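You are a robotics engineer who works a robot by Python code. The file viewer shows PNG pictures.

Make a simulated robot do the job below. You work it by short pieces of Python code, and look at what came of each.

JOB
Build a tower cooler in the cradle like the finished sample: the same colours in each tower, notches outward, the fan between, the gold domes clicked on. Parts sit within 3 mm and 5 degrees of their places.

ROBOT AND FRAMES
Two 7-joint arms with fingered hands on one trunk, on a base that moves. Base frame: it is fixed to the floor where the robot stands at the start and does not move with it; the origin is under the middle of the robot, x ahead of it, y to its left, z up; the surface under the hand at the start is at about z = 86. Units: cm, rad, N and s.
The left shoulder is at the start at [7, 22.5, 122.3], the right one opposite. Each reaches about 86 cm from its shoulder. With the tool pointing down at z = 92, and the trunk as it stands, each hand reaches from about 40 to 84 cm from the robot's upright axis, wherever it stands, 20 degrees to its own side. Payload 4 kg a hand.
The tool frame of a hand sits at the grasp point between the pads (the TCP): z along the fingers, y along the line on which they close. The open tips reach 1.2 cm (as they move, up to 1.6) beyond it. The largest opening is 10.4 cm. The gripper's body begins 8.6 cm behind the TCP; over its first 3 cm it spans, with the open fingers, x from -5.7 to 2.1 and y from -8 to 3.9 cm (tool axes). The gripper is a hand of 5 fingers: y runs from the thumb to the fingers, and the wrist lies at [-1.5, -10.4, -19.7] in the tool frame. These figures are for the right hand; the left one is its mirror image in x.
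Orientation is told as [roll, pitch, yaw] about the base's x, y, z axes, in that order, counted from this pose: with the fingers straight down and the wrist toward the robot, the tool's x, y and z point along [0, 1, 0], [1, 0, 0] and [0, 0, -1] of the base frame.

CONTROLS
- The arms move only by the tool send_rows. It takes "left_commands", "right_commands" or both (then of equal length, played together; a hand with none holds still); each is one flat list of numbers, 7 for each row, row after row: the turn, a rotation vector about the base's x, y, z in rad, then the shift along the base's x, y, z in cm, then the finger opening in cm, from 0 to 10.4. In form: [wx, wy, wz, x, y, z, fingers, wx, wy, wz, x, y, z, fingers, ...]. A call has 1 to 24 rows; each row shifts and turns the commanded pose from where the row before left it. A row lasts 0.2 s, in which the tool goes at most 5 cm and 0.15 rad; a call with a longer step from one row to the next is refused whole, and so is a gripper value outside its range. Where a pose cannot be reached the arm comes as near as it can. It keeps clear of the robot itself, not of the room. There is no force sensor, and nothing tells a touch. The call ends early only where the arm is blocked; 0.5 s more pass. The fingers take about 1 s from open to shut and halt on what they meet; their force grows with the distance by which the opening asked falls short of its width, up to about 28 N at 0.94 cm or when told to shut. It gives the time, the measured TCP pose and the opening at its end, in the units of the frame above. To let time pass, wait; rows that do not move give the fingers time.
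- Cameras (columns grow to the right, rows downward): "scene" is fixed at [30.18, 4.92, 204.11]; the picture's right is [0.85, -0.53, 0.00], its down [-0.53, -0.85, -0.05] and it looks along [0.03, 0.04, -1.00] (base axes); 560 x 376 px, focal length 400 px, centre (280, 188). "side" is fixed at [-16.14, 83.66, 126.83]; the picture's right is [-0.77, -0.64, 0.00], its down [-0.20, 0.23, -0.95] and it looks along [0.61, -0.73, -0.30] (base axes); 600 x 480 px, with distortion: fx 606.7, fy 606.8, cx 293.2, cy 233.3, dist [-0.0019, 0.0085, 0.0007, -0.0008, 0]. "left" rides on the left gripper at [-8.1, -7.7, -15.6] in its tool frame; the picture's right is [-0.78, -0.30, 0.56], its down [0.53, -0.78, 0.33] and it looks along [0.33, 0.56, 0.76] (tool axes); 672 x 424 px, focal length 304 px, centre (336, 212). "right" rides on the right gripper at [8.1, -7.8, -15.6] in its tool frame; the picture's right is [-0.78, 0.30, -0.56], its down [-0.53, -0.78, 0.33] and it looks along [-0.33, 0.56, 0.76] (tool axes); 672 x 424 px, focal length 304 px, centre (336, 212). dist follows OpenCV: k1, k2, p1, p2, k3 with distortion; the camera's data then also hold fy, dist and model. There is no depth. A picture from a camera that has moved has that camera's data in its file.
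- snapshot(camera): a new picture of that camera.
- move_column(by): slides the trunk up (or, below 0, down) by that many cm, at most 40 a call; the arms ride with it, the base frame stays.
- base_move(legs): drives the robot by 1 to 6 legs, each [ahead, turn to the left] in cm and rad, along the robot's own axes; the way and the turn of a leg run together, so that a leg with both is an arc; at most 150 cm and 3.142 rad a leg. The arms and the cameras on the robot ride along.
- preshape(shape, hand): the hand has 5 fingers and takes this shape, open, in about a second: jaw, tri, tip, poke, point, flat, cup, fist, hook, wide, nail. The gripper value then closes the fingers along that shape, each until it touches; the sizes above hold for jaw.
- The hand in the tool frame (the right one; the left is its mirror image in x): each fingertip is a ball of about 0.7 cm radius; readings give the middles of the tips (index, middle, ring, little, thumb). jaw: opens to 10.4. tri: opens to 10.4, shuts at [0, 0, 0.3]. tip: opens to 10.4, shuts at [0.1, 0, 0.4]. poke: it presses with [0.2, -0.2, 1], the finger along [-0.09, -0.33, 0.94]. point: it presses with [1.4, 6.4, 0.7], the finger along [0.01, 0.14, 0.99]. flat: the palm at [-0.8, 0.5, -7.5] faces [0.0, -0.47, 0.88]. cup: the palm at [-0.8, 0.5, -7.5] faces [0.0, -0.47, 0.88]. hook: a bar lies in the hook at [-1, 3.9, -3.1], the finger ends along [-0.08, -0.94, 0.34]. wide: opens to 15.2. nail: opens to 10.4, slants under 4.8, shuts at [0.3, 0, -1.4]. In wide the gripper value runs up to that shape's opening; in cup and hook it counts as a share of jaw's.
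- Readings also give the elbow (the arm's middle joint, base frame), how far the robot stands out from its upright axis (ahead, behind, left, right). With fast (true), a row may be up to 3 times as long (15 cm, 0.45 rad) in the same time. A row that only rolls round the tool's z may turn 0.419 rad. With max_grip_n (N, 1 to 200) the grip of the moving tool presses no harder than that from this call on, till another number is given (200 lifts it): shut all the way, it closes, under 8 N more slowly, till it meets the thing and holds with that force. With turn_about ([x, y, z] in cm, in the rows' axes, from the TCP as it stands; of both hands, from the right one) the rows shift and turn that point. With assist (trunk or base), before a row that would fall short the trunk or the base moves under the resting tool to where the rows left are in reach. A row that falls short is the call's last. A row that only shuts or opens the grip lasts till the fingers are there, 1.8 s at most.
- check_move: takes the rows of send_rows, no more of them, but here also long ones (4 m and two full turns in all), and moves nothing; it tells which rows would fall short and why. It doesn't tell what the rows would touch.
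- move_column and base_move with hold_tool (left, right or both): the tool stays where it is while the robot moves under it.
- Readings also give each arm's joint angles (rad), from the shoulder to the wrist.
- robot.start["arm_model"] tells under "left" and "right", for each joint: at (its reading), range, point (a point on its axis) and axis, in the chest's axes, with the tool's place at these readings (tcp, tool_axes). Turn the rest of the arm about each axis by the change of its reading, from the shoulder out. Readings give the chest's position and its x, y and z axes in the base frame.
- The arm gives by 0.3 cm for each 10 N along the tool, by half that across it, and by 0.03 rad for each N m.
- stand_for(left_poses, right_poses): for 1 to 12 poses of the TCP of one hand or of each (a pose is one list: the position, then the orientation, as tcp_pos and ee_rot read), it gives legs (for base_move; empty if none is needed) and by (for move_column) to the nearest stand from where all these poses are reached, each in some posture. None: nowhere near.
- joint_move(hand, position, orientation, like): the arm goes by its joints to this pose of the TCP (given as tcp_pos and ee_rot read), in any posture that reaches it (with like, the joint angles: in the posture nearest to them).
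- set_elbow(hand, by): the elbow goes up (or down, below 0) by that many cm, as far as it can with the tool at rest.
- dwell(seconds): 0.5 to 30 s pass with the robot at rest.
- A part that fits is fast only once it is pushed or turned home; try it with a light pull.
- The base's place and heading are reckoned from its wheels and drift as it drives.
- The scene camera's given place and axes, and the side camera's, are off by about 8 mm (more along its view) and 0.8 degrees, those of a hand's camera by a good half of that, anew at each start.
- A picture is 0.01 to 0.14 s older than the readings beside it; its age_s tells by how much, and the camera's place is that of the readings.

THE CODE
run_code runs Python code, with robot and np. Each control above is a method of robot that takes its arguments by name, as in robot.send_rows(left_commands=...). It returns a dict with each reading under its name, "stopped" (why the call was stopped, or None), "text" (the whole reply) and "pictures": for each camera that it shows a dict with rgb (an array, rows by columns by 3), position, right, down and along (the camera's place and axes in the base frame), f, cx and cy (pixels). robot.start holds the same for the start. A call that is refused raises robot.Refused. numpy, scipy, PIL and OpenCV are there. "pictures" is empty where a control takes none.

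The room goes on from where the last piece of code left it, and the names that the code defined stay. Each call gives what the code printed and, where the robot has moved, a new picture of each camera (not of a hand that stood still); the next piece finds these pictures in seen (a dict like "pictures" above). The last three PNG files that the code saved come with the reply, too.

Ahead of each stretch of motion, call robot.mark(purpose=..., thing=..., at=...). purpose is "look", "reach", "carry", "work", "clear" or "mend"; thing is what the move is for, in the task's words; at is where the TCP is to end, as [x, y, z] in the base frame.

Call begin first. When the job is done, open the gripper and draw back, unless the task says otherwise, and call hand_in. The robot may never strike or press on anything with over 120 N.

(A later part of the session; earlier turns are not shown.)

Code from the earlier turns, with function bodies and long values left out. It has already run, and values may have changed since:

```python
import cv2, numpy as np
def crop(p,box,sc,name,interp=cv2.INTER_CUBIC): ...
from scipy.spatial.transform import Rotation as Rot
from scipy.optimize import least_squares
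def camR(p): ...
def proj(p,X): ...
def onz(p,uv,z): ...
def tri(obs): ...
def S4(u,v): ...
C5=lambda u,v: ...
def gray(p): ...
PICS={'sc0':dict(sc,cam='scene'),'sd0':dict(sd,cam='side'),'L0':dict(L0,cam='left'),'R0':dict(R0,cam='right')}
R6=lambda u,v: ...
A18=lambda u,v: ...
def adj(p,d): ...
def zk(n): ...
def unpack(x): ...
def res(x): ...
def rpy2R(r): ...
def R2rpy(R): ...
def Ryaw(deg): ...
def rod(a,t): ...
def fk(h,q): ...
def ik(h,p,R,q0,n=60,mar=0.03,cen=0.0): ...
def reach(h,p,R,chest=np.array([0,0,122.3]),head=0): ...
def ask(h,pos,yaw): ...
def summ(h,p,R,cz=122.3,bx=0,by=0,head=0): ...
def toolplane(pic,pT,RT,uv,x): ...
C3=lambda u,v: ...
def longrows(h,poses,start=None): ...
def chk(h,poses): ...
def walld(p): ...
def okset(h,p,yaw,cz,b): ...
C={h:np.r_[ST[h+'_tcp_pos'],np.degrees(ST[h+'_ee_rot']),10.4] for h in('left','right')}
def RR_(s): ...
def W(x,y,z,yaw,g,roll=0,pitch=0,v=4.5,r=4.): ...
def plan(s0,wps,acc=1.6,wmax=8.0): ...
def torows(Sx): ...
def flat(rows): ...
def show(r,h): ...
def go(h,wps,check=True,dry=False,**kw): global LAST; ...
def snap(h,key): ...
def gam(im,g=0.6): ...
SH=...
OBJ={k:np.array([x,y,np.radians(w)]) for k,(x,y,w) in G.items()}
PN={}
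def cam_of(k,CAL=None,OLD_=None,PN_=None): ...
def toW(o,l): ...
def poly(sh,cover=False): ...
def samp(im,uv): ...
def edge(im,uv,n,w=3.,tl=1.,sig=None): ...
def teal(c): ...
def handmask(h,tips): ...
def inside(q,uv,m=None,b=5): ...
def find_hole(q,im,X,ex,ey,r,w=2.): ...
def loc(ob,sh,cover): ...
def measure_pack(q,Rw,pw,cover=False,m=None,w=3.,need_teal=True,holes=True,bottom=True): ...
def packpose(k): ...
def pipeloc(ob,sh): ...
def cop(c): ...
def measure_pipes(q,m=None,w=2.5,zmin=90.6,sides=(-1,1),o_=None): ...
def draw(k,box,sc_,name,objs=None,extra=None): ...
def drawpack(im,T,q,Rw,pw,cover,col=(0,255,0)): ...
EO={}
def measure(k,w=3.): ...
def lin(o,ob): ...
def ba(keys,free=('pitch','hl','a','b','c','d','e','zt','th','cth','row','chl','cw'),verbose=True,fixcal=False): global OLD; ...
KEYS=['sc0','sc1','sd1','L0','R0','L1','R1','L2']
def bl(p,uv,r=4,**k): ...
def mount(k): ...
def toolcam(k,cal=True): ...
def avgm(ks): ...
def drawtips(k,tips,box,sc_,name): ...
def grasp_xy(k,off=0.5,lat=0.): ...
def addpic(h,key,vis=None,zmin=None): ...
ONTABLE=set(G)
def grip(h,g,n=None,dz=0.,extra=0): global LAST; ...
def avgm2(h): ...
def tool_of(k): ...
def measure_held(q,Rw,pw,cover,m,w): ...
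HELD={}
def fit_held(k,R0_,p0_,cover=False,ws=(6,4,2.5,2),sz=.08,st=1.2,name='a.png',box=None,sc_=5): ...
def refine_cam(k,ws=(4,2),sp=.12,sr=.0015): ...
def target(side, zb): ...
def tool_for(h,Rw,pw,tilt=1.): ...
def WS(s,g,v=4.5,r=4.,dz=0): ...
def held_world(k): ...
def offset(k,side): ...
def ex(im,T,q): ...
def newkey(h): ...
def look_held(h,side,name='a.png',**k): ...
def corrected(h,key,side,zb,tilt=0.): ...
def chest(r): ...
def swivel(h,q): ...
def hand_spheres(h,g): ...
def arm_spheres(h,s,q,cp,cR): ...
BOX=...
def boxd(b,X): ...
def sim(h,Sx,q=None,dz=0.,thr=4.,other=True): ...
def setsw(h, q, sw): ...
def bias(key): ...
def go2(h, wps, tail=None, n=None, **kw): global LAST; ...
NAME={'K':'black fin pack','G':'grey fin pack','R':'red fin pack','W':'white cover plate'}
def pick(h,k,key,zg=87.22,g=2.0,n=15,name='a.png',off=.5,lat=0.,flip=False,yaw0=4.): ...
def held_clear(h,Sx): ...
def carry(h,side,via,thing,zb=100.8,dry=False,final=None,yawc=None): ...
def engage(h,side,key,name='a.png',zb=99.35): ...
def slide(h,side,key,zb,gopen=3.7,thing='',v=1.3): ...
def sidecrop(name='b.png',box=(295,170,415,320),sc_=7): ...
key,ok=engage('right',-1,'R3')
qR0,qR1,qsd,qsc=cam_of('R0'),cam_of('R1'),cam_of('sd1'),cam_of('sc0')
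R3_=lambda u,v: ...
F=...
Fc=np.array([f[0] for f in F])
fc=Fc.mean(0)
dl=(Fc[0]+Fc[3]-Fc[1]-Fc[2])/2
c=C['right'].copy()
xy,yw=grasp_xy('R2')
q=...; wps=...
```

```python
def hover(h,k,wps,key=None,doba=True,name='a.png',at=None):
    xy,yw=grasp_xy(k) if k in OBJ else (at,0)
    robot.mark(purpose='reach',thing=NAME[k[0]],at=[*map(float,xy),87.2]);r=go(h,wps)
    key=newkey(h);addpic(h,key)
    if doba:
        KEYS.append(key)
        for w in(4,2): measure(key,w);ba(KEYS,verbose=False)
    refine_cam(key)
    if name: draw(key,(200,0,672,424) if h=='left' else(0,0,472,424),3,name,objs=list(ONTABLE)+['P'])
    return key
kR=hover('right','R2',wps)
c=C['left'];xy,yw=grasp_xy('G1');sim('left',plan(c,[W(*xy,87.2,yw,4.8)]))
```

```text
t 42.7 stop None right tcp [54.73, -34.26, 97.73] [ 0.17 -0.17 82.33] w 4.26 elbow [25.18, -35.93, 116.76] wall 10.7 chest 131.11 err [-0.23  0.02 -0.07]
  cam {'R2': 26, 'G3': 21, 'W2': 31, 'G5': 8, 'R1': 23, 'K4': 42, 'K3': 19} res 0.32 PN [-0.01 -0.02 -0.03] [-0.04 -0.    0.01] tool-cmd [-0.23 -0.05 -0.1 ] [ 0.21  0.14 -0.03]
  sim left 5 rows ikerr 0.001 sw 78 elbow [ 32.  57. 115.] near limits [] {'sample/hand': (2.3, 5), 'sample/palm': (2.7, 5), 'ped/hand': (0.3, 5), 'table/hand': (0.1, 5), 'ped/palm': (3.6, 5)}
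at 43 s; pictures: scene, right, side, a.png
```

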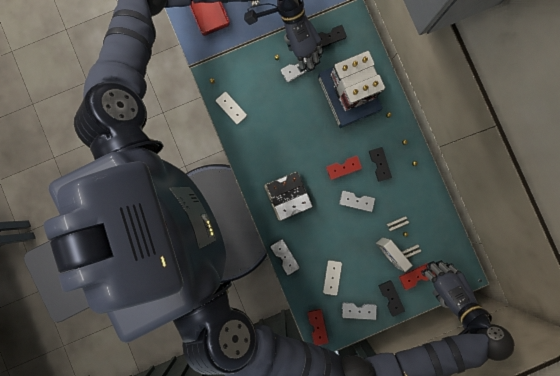

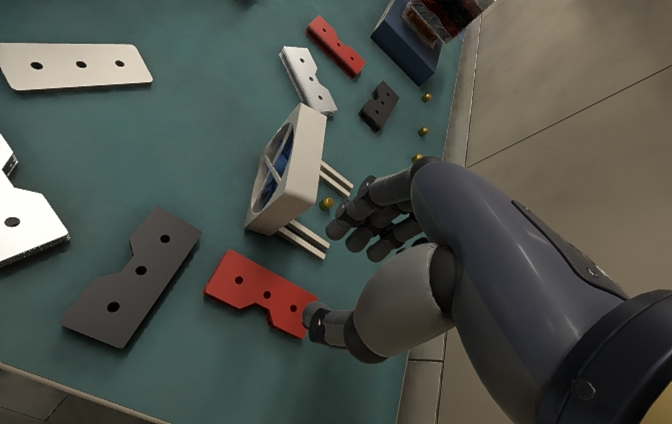

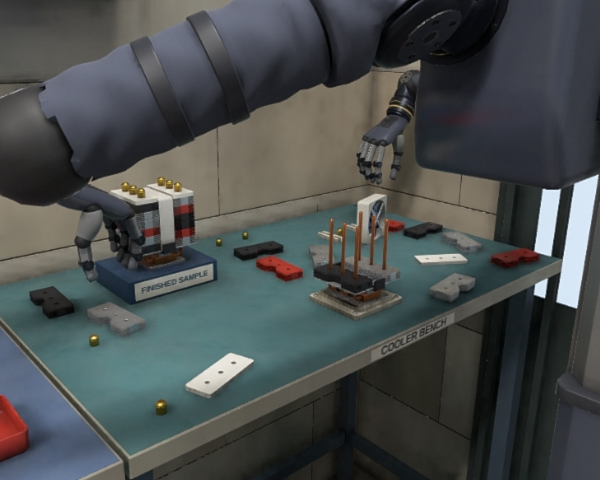

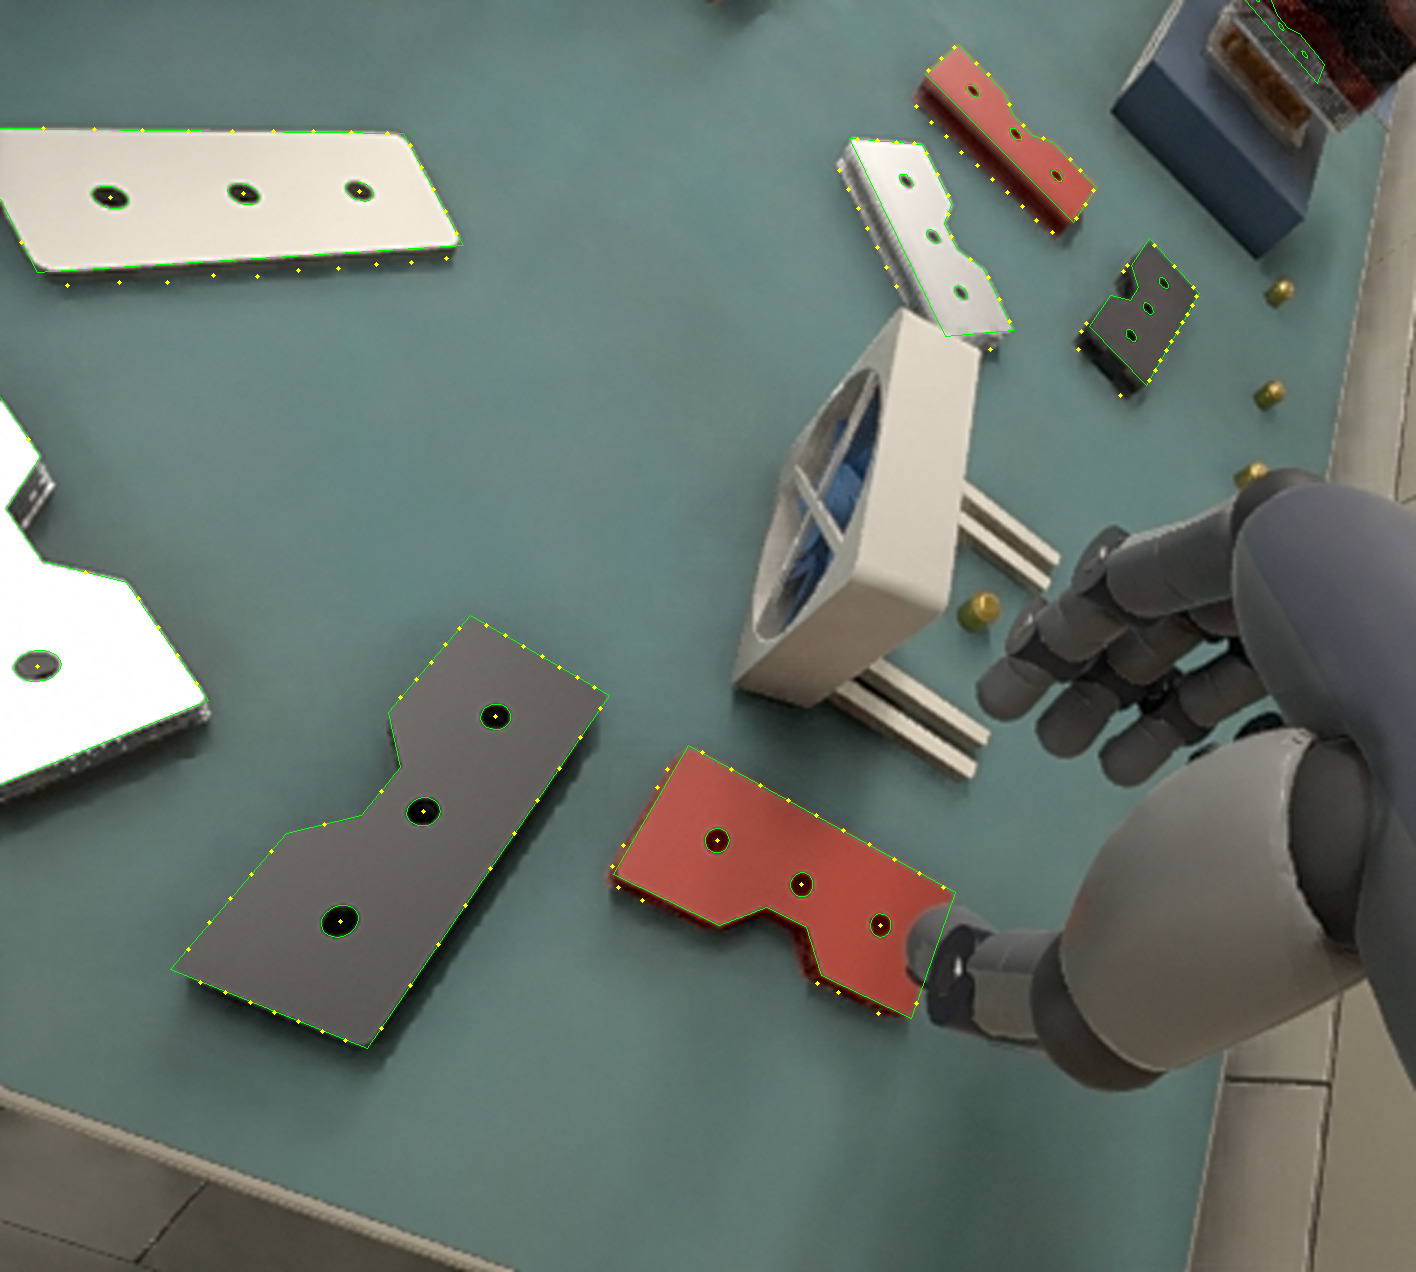

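```python
key=pick('left','G1','L6',off=.3,name='a.png')
c=C['left']
via=[W(c[0]-1.5,c[1]+.3,93,c[5],2,v=3.2,r=4),W(45,21,104,-99,2,r=7)]
carry('left',1,via,'grey fin pack, left tower layer 2')
key,_=look_held('left',1,name='b.png')
```

```text
t 44.8 stop None left tcp [58.66, 35.99, 87.16] [  0.23  -0.06 -92.13] w 2.68 elbow [32.87, 56.71, 115.53] wall 103.4 chest 131.11 err [-0.06  0.11  0.17]
  tips [[-0.62, 2.01, 0.4], [1.11, 2.07, 0.38], [2.83, 1.94, 0.09], [4.26, 1.78, -1.35], [-0.1, -1.99, 0.32]]
  cam {'K1': 14, 'R1': 13, 'K3': 17} res 0.29 PN [0.06 0.04 0.03] [-0.04  0.1  -0.07] tool-cmd [-0.06  0.14  0.19] [-0.21 -0.21 -0.18]
  held: n 32 holes 0 res 0.30 pos [-0.19  -0.05   1.219] rot change [-0.21 -0.07  0.77] up [ 0.005  0.    -1.   ] u [0.059 0.998 0.   ] hole dr []
  sim left 15 rows ikerr 0.000 sw 65 elbow [ 39.  49. 114.] near limits [] {'table/hand': (0.3, 1), 'sample/hand': (2.9, 4), 'sample/palm': (2.5, 4), 'ped/hand': (1.0, 1), 'ped/palm': (3.9, 1), 'cooler/hand': (0.6, 15)}
  load clearance {'cooler': (0.6, 15)}
 t 48.2 stop None left tcp [36.51, 8.57, 102.04] [  -0.06    0.06 -102.73] w 2.52 elbow [38.81, 48.64, 114.6] wall 96.3 chest 131.09 err [-0.    0.01  0.1 ]
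  cam {'W2': 18, 'G5': 18, 'G4': 30, 'R3': 16, 'R1': 19, 'P': 16, 'K4': 9, 'K3': 18} res 0.34 PN [-0.01 -0.06  0.03] [-0.14 -0.02 -0.03] tool-cmd [-0.12  0.14  0.13] [0.03 0.03 0.  ]
  held: n 33 holes 0 res 0.36 pos [-0.14  -0.15   1.247] rot change [ 0.57  0.69 -0.68] up [-0.007  0.01  -1.   ] u [0.071 0.997 0.009] hole dr []
  need shift [-0.171 -0.086] turn [-0.49  0.48 -0.68] bottom z 100.82
at 48 s; pictures: scene, left, side, a.png, b.png
```

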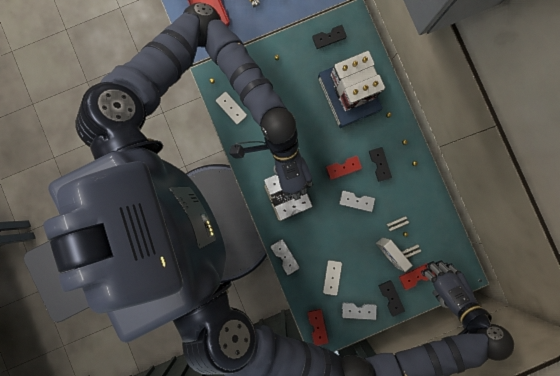

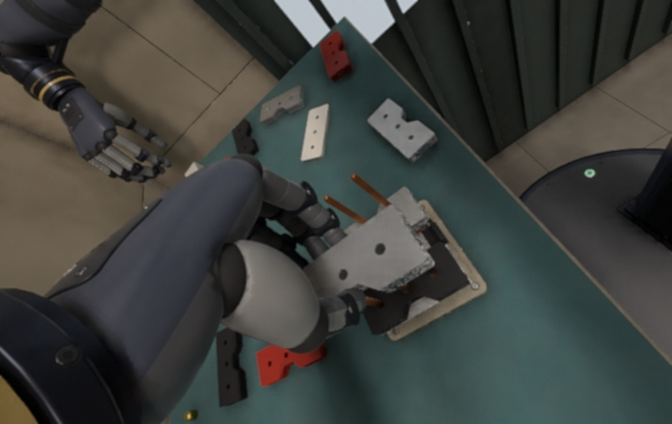

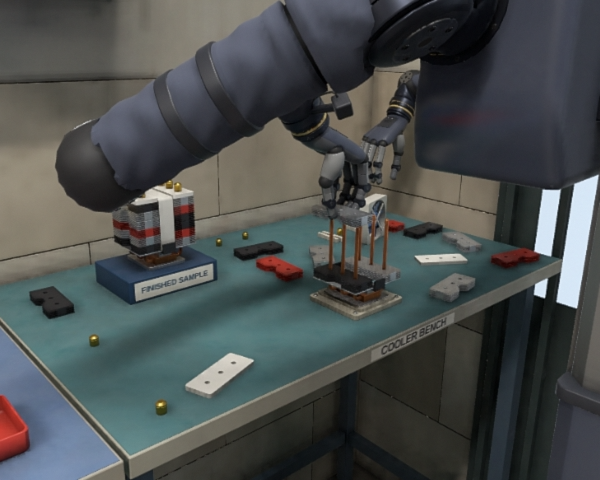

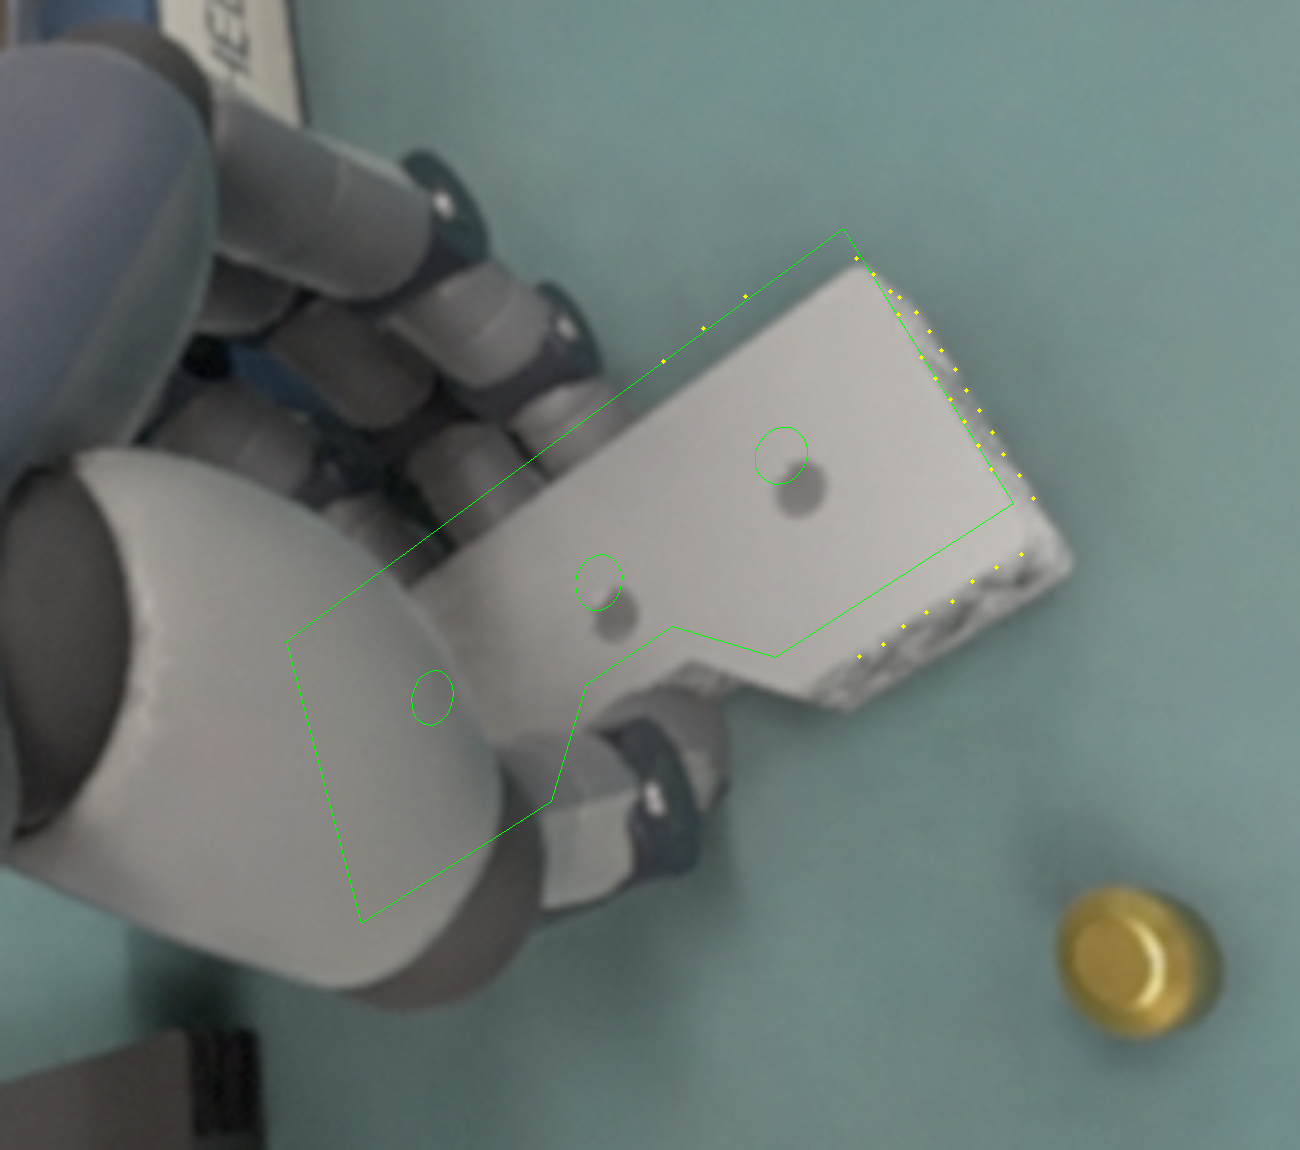

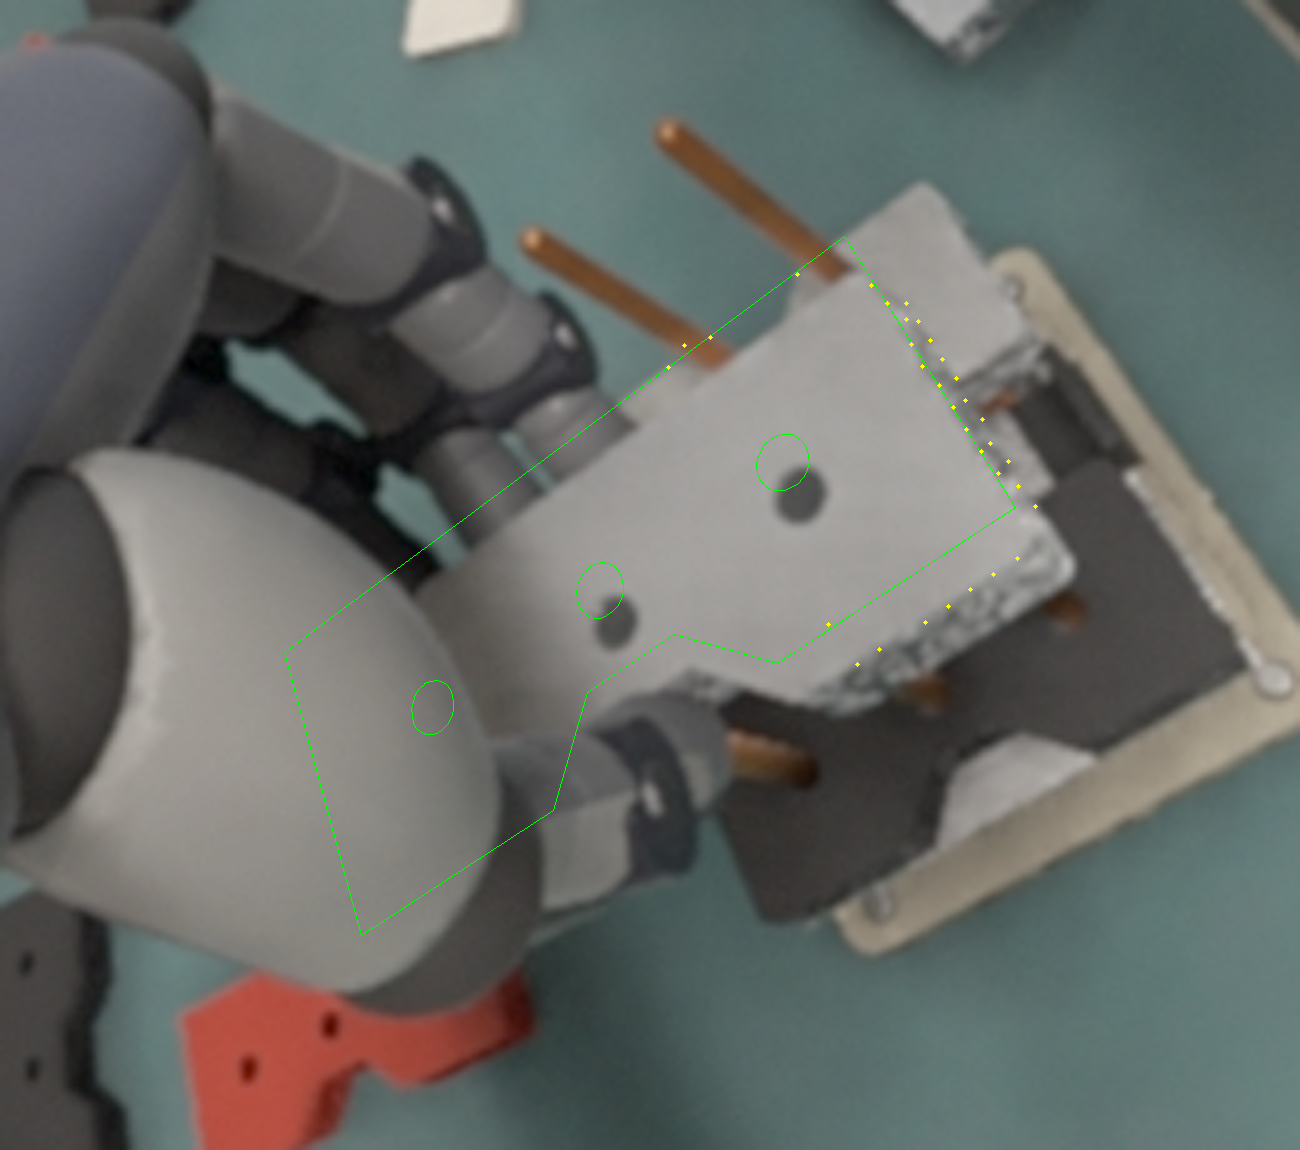

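```python
def init_holes(k,R0_,p0_,cover,rng=14):
    q=toolcam(k);g=cv2.GaussianBlur(gray(q).astype(np.float32),(0,0),.7);th=SH['cth' if cover else 'th']
    yy,xx=np.mgrid[-9:10,-9:10];rr=np.hypot(xx,yy);kin=(rr<=3.8).astype(np.float32);kout=((rr>=6.5)&(rr<=8.5)).astype(np.float32);kin/=kin.sum();kout/=kout.sum()
    mo=cv2.filter2D(g,-1,kout);so=np.sqrt(np.maximum(cv2.filter2D(g*g,-1,kout)-mo*mo,0));sc_=(mo-cv2.filter2D(g,-1,kin)-1.5*so)/(mo+10)
    L_=[np.array([0,i*SH['pitch'],th]) for i in(-1,0,1)];uv=[proj(q,p0_+R0_@l)[0] for l in L_];idx=np.argsort([u[1] for u in uv])[:2];got=[]
    for i in idx:
        x,y=int(uv[i][0]),int(uv[i][1]);w=sc_[y-rng:y+rng+1,x-rng:x+rng+1];j=np.unravel_index(w.argmax(),w.shape);got.append((L_[i],np.array([x-rng+j[1]+.5,y-rng+j[0]+.5]),w.max()))
    if min(a[2] for a in got)<.05: print('  holes weak',[a[2] for a in got]);return R0_,p0_
    f=lambda x:(rod([0,0,1.],x[2])@R0_,p0_+[x[0],x[1],0])
    x=least_squares(lambda x:np.concatenate([proj(q,f(x)[1]+f(x)[0]@l)[0]-u for l,u,_ in got]),np.zeros(3)).x
    return f(x)
_fit=fit_held
def fit_held(k,R0_,p0_,cover=False,ws=(2.5,2,2),init=True,**kw):
    if init: R0_,p0_=init_holes(k,R0_,p0_,cover)
    return _fit(k,R0_,p0_,cover,ws=ws,**kw)
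REF={}
def setref(h,k,pts):
    q=cam_of(k);REF[h]=(k,[(np.array(uv,float),onz(q,uv,z),r) for uv,z,r in pts])
def track(k):
    h=PICS[k]['cam'];out=[]
    if h not in REF: return out
    k0,pts=REF[h];q=cam_of(k);q0=cam_of(k0)
    if np.linalg.norm(q['position']-q0['position'])>4.5 or np.degrees(Rot.from_matrix(camR(q)@camR(q0).T).magnitude())>9: return out
    im=q['rgb'].astype(np.float32);im0=q0['rgb'].astype(np.float32)
    for uv,X,r in pts:
        u1=proj(q,X)[0]
        if not inside(q,u1,None,r+5):continue
        A=np.array([proj(q,onz(q0,uv+d,X[2]))[0]-u1 for d in([1,0],[0,1])]).T
        yy,xx=np.mgrid[-r:r+1,-r:r+1];d=np.stack([xx,yy],-1).astype(float);T=samp(im0,uv+d);T=T-T.mean((0,1));T/=np.linalg.norm(T)
        def ncc(s): P_=samp(im,u1+s+d@A.T);P_=P_-P_.mean((0,1));return(P_*T).sum()/np.linalg.norm(P_)
        s=np.zeros(2)
        for st,n in((1.,4),(.33,3),(.1,3)):
            cs=[s+st*np.array([a,b]) for a in range(-n,n+1) for b in range(-n,n+1)];v=[ncc(c_) for c_ in cs];s=cs[int(np.argmax(v))]
        if max(v)>.93: out+=[(X,u1+s,np.array(n),.15) for n in([1.,0],[0,1.])]
    return out
def refine_cam(k,ws=(4,2),sp=.12,sr=.0015):
    PN[k]=PN.get(k,np.zeros(6));tr=[]
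    for w in ws:
        measure(k,w);tr=track(k);r=[(toW(OBJ[o],lin(o,ob)[0])[0],)+tuple(ob[4:7]) for o,v in EO[k].items() for ob in v]+tr
        if not r: break
        X,uv,n,sg=[np.array(c) for c in zip(*r)]
        rr=lambda d:((proj(cam_of(k,PN_={k:d}),X)-uv)*n).sum(1)/sg
        for it in range(3):
            wt=.7/np.sqrt(1+(rr(PN[k])/(w*.7 if it else w*2))**2)
            PN[k]=least_squares(lambda d:np.r_[rr(d)*wt,d[:3]/sr,d[3:]/sp],PN[k]).x
    RT,pT=tool_of(k)
    print('  cam',{o:len(v) for o,v in EO[k].items()},'res %.2f'%(np.median(np.abs(rr(PN[k]))) if r else -1),'marks',(rr(PN[k])[-len(tr):]*.15).round(1) if tr else None,'PN',np.degrees(PN[k][:3]).round(2),PN[k][3:].round(2),'tool-cmd',(pT-PICS[k]['cmd'][:3]).round(2),np.degrees(Rot.from_matrix(RT@RR_(PICS[k]['cmd']).T).as_rotvec()).round(2))
    return RT,pT
refine_cam('L5');refine_cam('R3')
setref('left','L5',[((353.5,187.5),99.9,5),((327.5,208),99.9,3),((475,292),86.8,4),((396.5,338),86.8,4),((482,295),86.8,4),((395,344),86.8,4),((341,27),85.94,6)])
setref('right','R3',[((318.5,185),99.9,5),((345,206.5),99.9,3),((193,292),86.8,4),((185,294),86.8,4),((277,346),86.8,4),((331.5,23),85.94,6),((80,159),22,9)])
refine_cam(key)
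fit_held(key,*HELD['left'],sz=.1,name='a.png');offset(key,1)
```

```text
cam {'W2': 19, 'G5': 18, 'G4': 29, 'R3': 16, 'R1': 21, 'P': 23, 'K4': 5, 'K3': 19} res 0.38 marks None PN [ 0.04 -0.11 -0.03] [ 0.04 -0.04 -0.05] tool-cmd [-0.28  0.3   0.12] [-0.1  -0.08 -0.11]
  cam {'G3': 10, 'W1': 23, 'G4': 21, 'R1': 13, 'P': 31, 'K3': 13} res 0.30 marks None PN [-0.01 -0.08  0.09] [-0.   -0.01  0.03] tool-cmd [ 0.12  0.14 -0.08] [-0.08 -0.11 -0.06]
  cam {'W2': 18, 'G5': 18, 'G4': 30, 'R3': 16, 'R1': 19, 'P': 16, 'K4': 9, 'K3': 18} res 0.34 marks [ 0.4  0.  -0.1 -0.5  0.1 -0.  -0.1 -0. ] PN [-0.03 -0.08  0.04] [-0.15 -0.02 -0.06] tool-cmd [-0.13  0.14  0.11] [0.01 0.01 0.01]
  held: n 51 holes 2 res 0.54 pos [-0.201 -0.61   1.253] rot change [-0.59 -0.72 -0.24] up [ 0.006 -0.    -1.   ] u [ 0.063  0.998 -0.   ] hole dr [np.float64(-0.28), np.float64(-0.5)]
  need shift [-0.208 -0.549] turn [-0.05 -0.33 -0.27] bottom z 100.80
at 48 s; pictures: a.png
```

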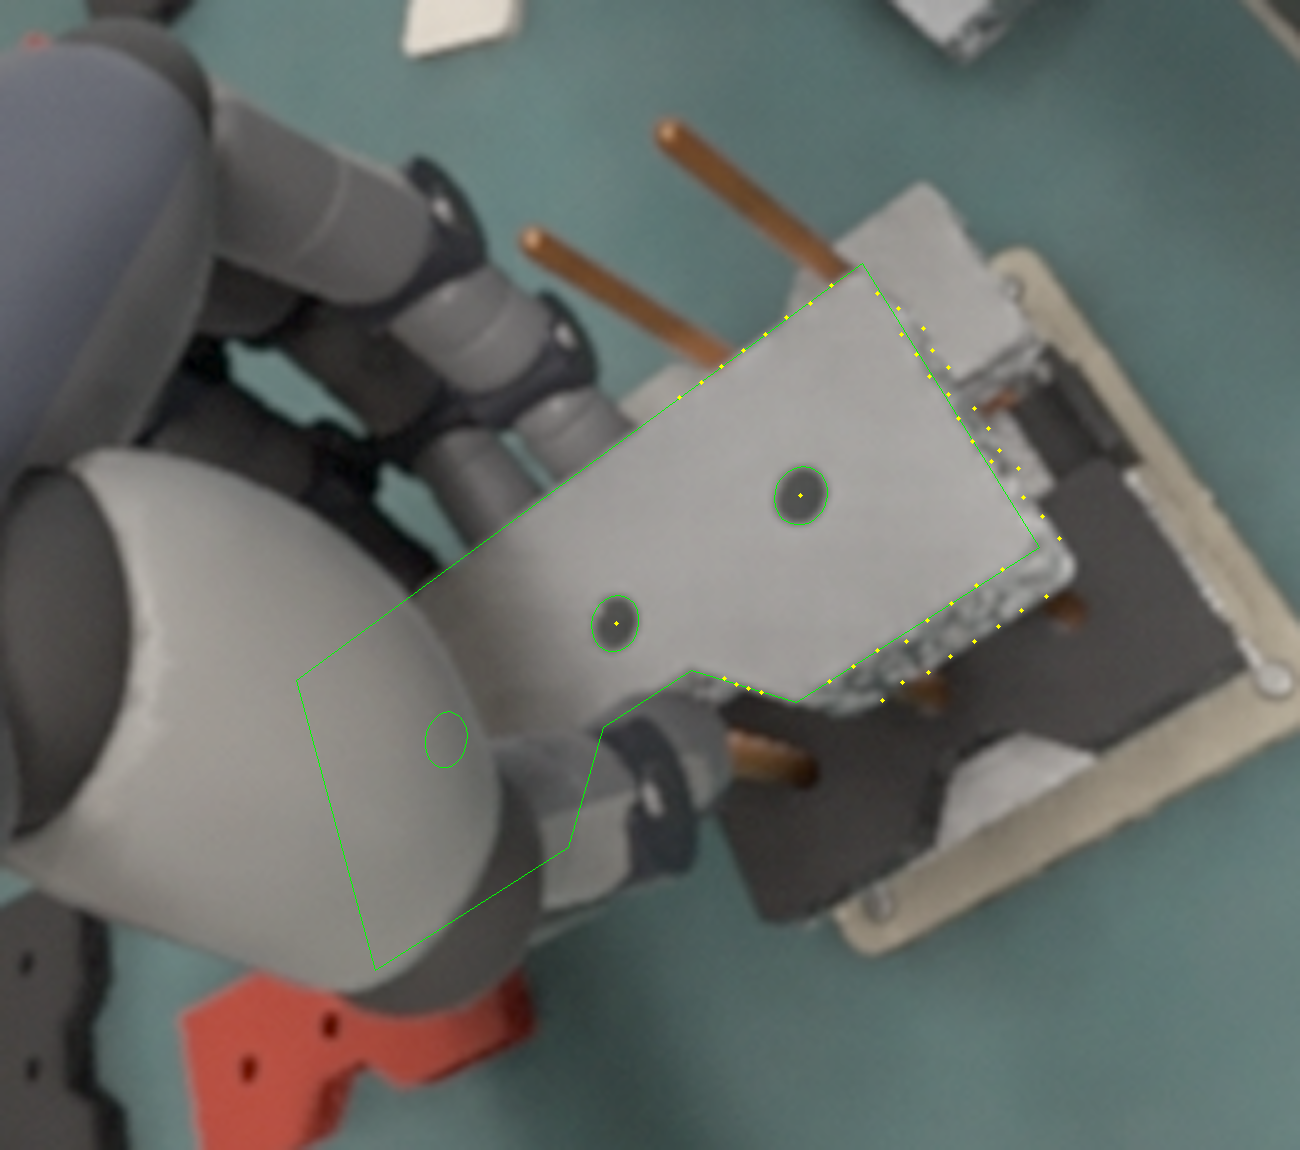

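```python
def engage(h,side,key,name='a.png',zb=99.35):
    Rw,pw=held_world(key);s=corrected(h,key,side,zb);g=C[h][6]
    go(h,[WS(s,g,v=.6,dz=100.5-zb,r=.15),WS(s,g,v=.45)],acc=.6)
    k2,(d,e)=look_held(h,side,name=name,ws=(3,2),sz=.2,st=3,init=False);z=held_world(k2)[1][2]
    ok=z<zb+.3 and np.degrees(np.linalg.norm(e[:2]))<4 and np.linalg.norm(d[:2])<.2
    print('  engaged',ok);return k2,ok
key,ok=engage('left',1,key)
if ok: slide('left',1,key,92.5,thing='grey fin pack, left tower layer 2')
sidecrop()
```

```text
t 49.5 stop None left tcp [36.22, 8.09, 100.54] [   0.06    0.   -102.79] w 2.52 elbow [38.43, 48.18, 113.74] wall 95.8 chest 131.17 err [-0.08  0.08  0.05]
  cam {'W2': 19, 'G5': 19, 'G4': 29, 'R3': 16, 'R1': 23, 'P': 15, 'K4': 10, 'K3': 17} res 0.38 marks [ 0.5  0.  -0.1  0.  -0.2 -0.  -0.1 -0. ] PN [ 0.   -0.03  0.07] [-0.02  0.12 -0.08] tool-cmd [-0.17  0.12  0.11] [-0.05  0.03  0.27]
  held: n 51 holes 2 res 0.38 pos [-0.226 -0.619  1.256] rot change [ 0.24 -0.68  0.23] up [ 0.017  0.004 -1.   ] u [0.059 0.998 0.005] hole dr [np.float64(-0.3), np.float64(-0.49)]
  need shift [0.068 0.013] turn [-0.38 -0.95 -0.03] bottom z 99.34
  engaged True
 t 51.2 stop None left tcp [36.11, 8.0, 93.54] [   0.06   -0.06 -102.9 ] w 2.51 elbow [35.8, 48.42, 110.94] wall 95.7 chest 131.17 err [-0.19 -0.01 -0.11]
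 t 52.6 stop None left tcp [36.12, 7.99, 93.53] [   0.      0.   -102.79] w 3.62 elbow [35.8, 48.42, 110.94] wall 95.7 chest 131.17 err [-0.18 -0.02 -0.12]
  tips [[-0.57, 2.54, 0.37], [1.12, 2.63, 0.44], [2.88, 2.65, -0.01], [4.2, 2.81, -1.34], [-0.07, -2.62, 0.31]]
at 53 s; pictures: scene, left, side, a.png, b.png
```

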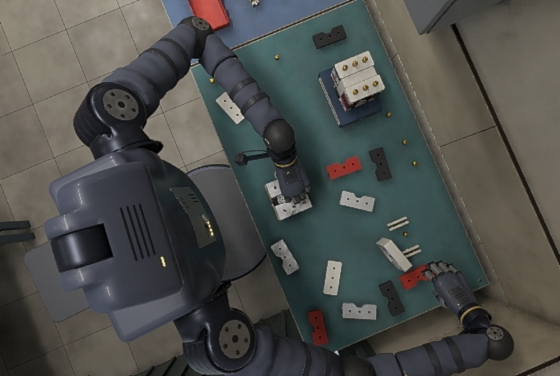

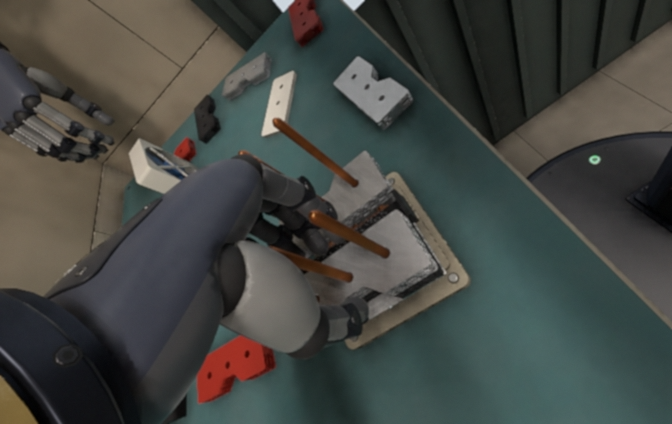

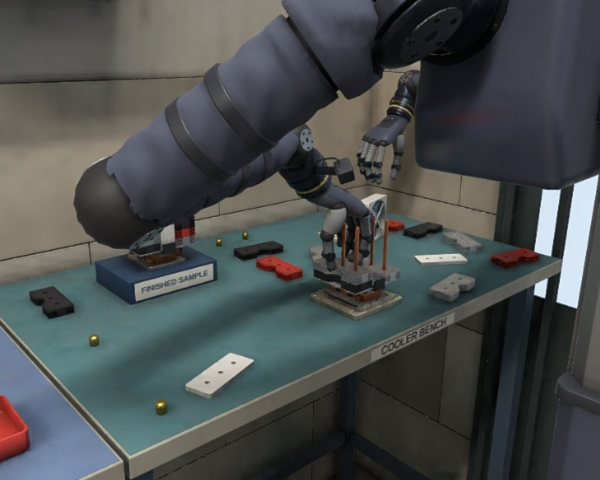

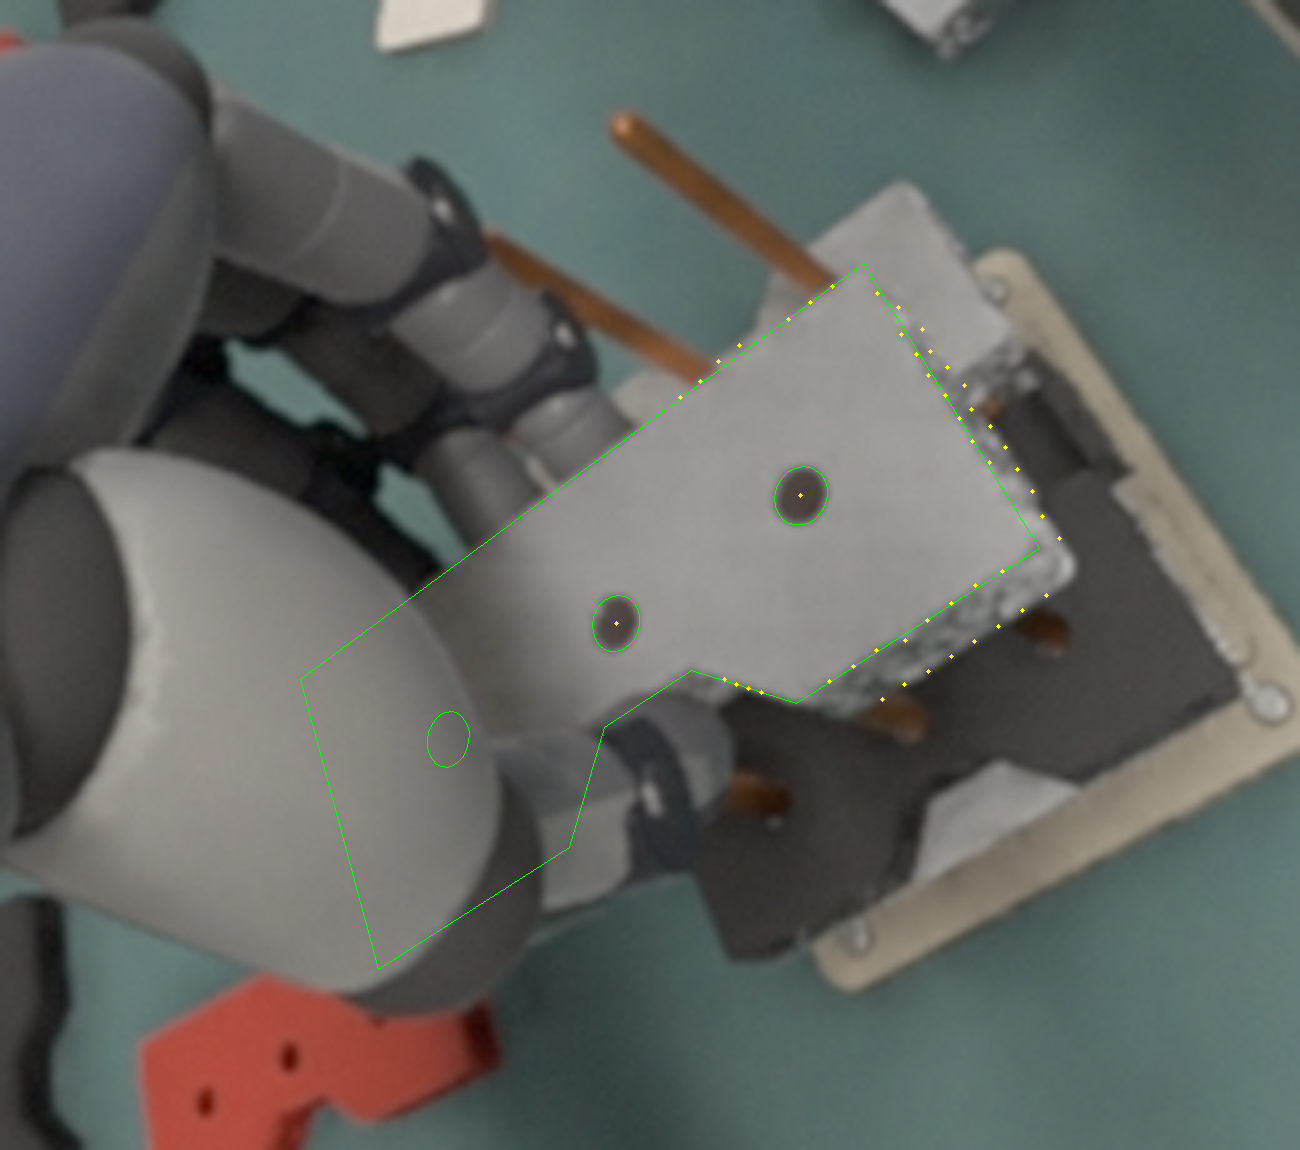

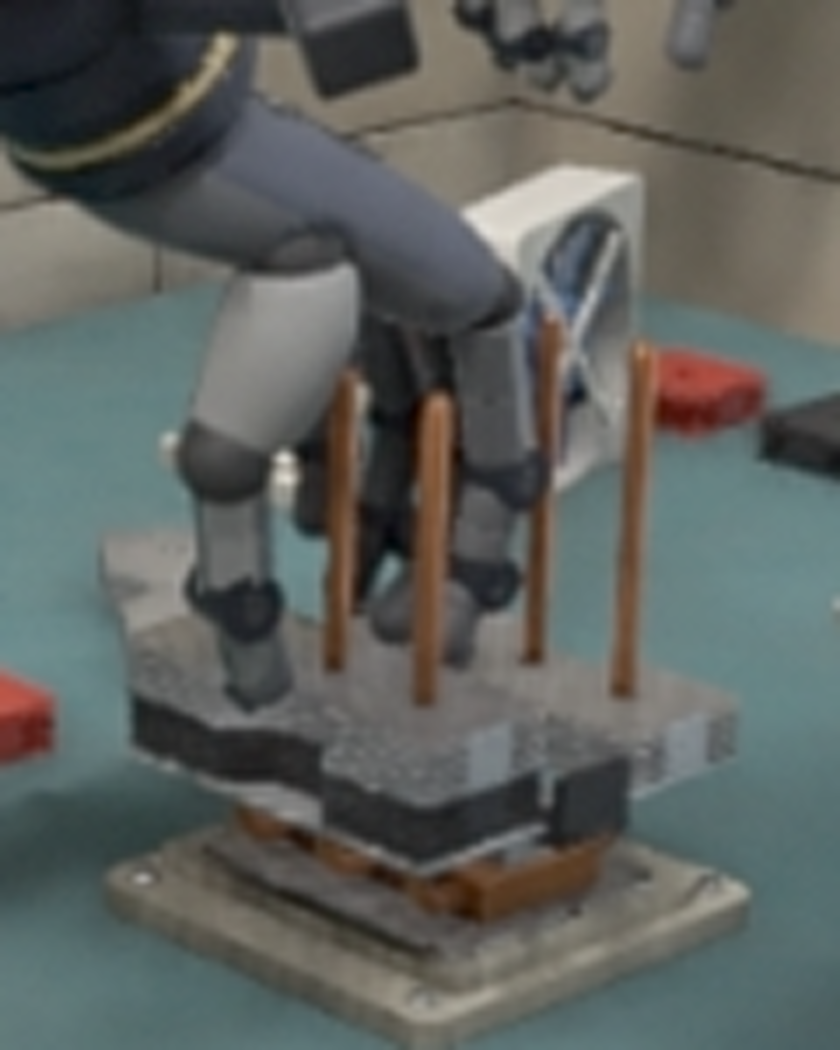

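```python
c=C['left'].copy();xy,yw=grasp_xy('R1')
wps=[WS(c,3.7,dz=9.5,v=3,r=1.8),W(48,5.5,102.5,yw,4.8,r=5),W(xy[0],xy[1],96,yw,4.8)]
sim('left',plan(c,wps));ZM=93.0
kL=hover('left','R1',wps,name=None)
key=pick('right','R2',kR,off=.35,name='a.png')
c=C['right']
via=[W(c[0]+.3,c[1]-.4,99,c[5],2,v=3.2,r=2.5),W(52,-14,104,c[5],2,r=9)]
carry('right',-1,via,'',dry=True)
```

```text
sim left 11 rows ikerr 0.000 sw 62 elbow [ 42.  40. 115.] near limits [] {'cooler/hand': (-3.5, 1), 'cooler/palm': (-0.1, 1), 'plates/hand': (2.9, 1)}
 t 55.2 stop None left tcp [53.71, 3.12, 95.92] [  -0.29   -0.11 -102.33] w 4.63 elbow [41.58, 39.79, 114.24] wall 88.0 chest 131.17 err [-0.08 -0.09 -0.08]
  cam {'R2': 12, 'G3': 19, 'W2': 15, 'G5': 8, 'G4': 5, 'R1': 29, 'P': 13, 'K4': 14, 'K3': 9} res 0.49 marks None PN [ 0.05 -0.02  0.02] [-0.09  0.01  0.07] tool-cmd [-0.15 -0.01  0.14] [ 0.05  0.28 -0.09]
 t 58.0 stop None right tcp [54.96, -34.09, 87.4] [ 0.17 -0.06 82.28] w 2.44 elbow [27.33, -32.42, 114.26] wall 14.5 chest 131.17 err [-0.05 -0.01  0.07]
  tips [[0.58, 1.98, 0.38], [-1.13, 1.93, 0.4], [-2.81, 1.83, -0.01], [-4.24, 1.53, -1.21], [0.05, -1.99, 0.32]]
  cam {'K4': 49, 'K3': 17} res 0.24 marks None PN [-0.08  0.03  0.05] [-0.   -0.16 -0.02] tool-cmd [-0.15 -0.01 -0.07] [ 0.07  0.22 -0.03]
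  held: n 56 holes 2 res 0.18 pos [ 0.169 -0.476  1.338] rot change [-0.28  0.22 -0.28] up [ 0.    -0.004 -1.   ] u [-0.065  0.998 -0.004] hole dr [np.float64(-0.06), np.float64(-0.02)]
  sim right 18 rows ikerr 0.000 sw 49 elbow [ 20. -31. 108.] near limits [] {'table/hand': (0.7, 1), 'fan/hand': (1.3, 1), 'fan/palm': (1.1, 1), 'rwall/wrist': (2.6, 4), 'rwall/fore': (2.9, 4), 'cooler/hand': (0.9, 18)}
  load clearance {'fan': (2.4, 5), 'cooler': (0.6, 18)}
at 58 s; pictures: scene, right, left, side, a.png
```

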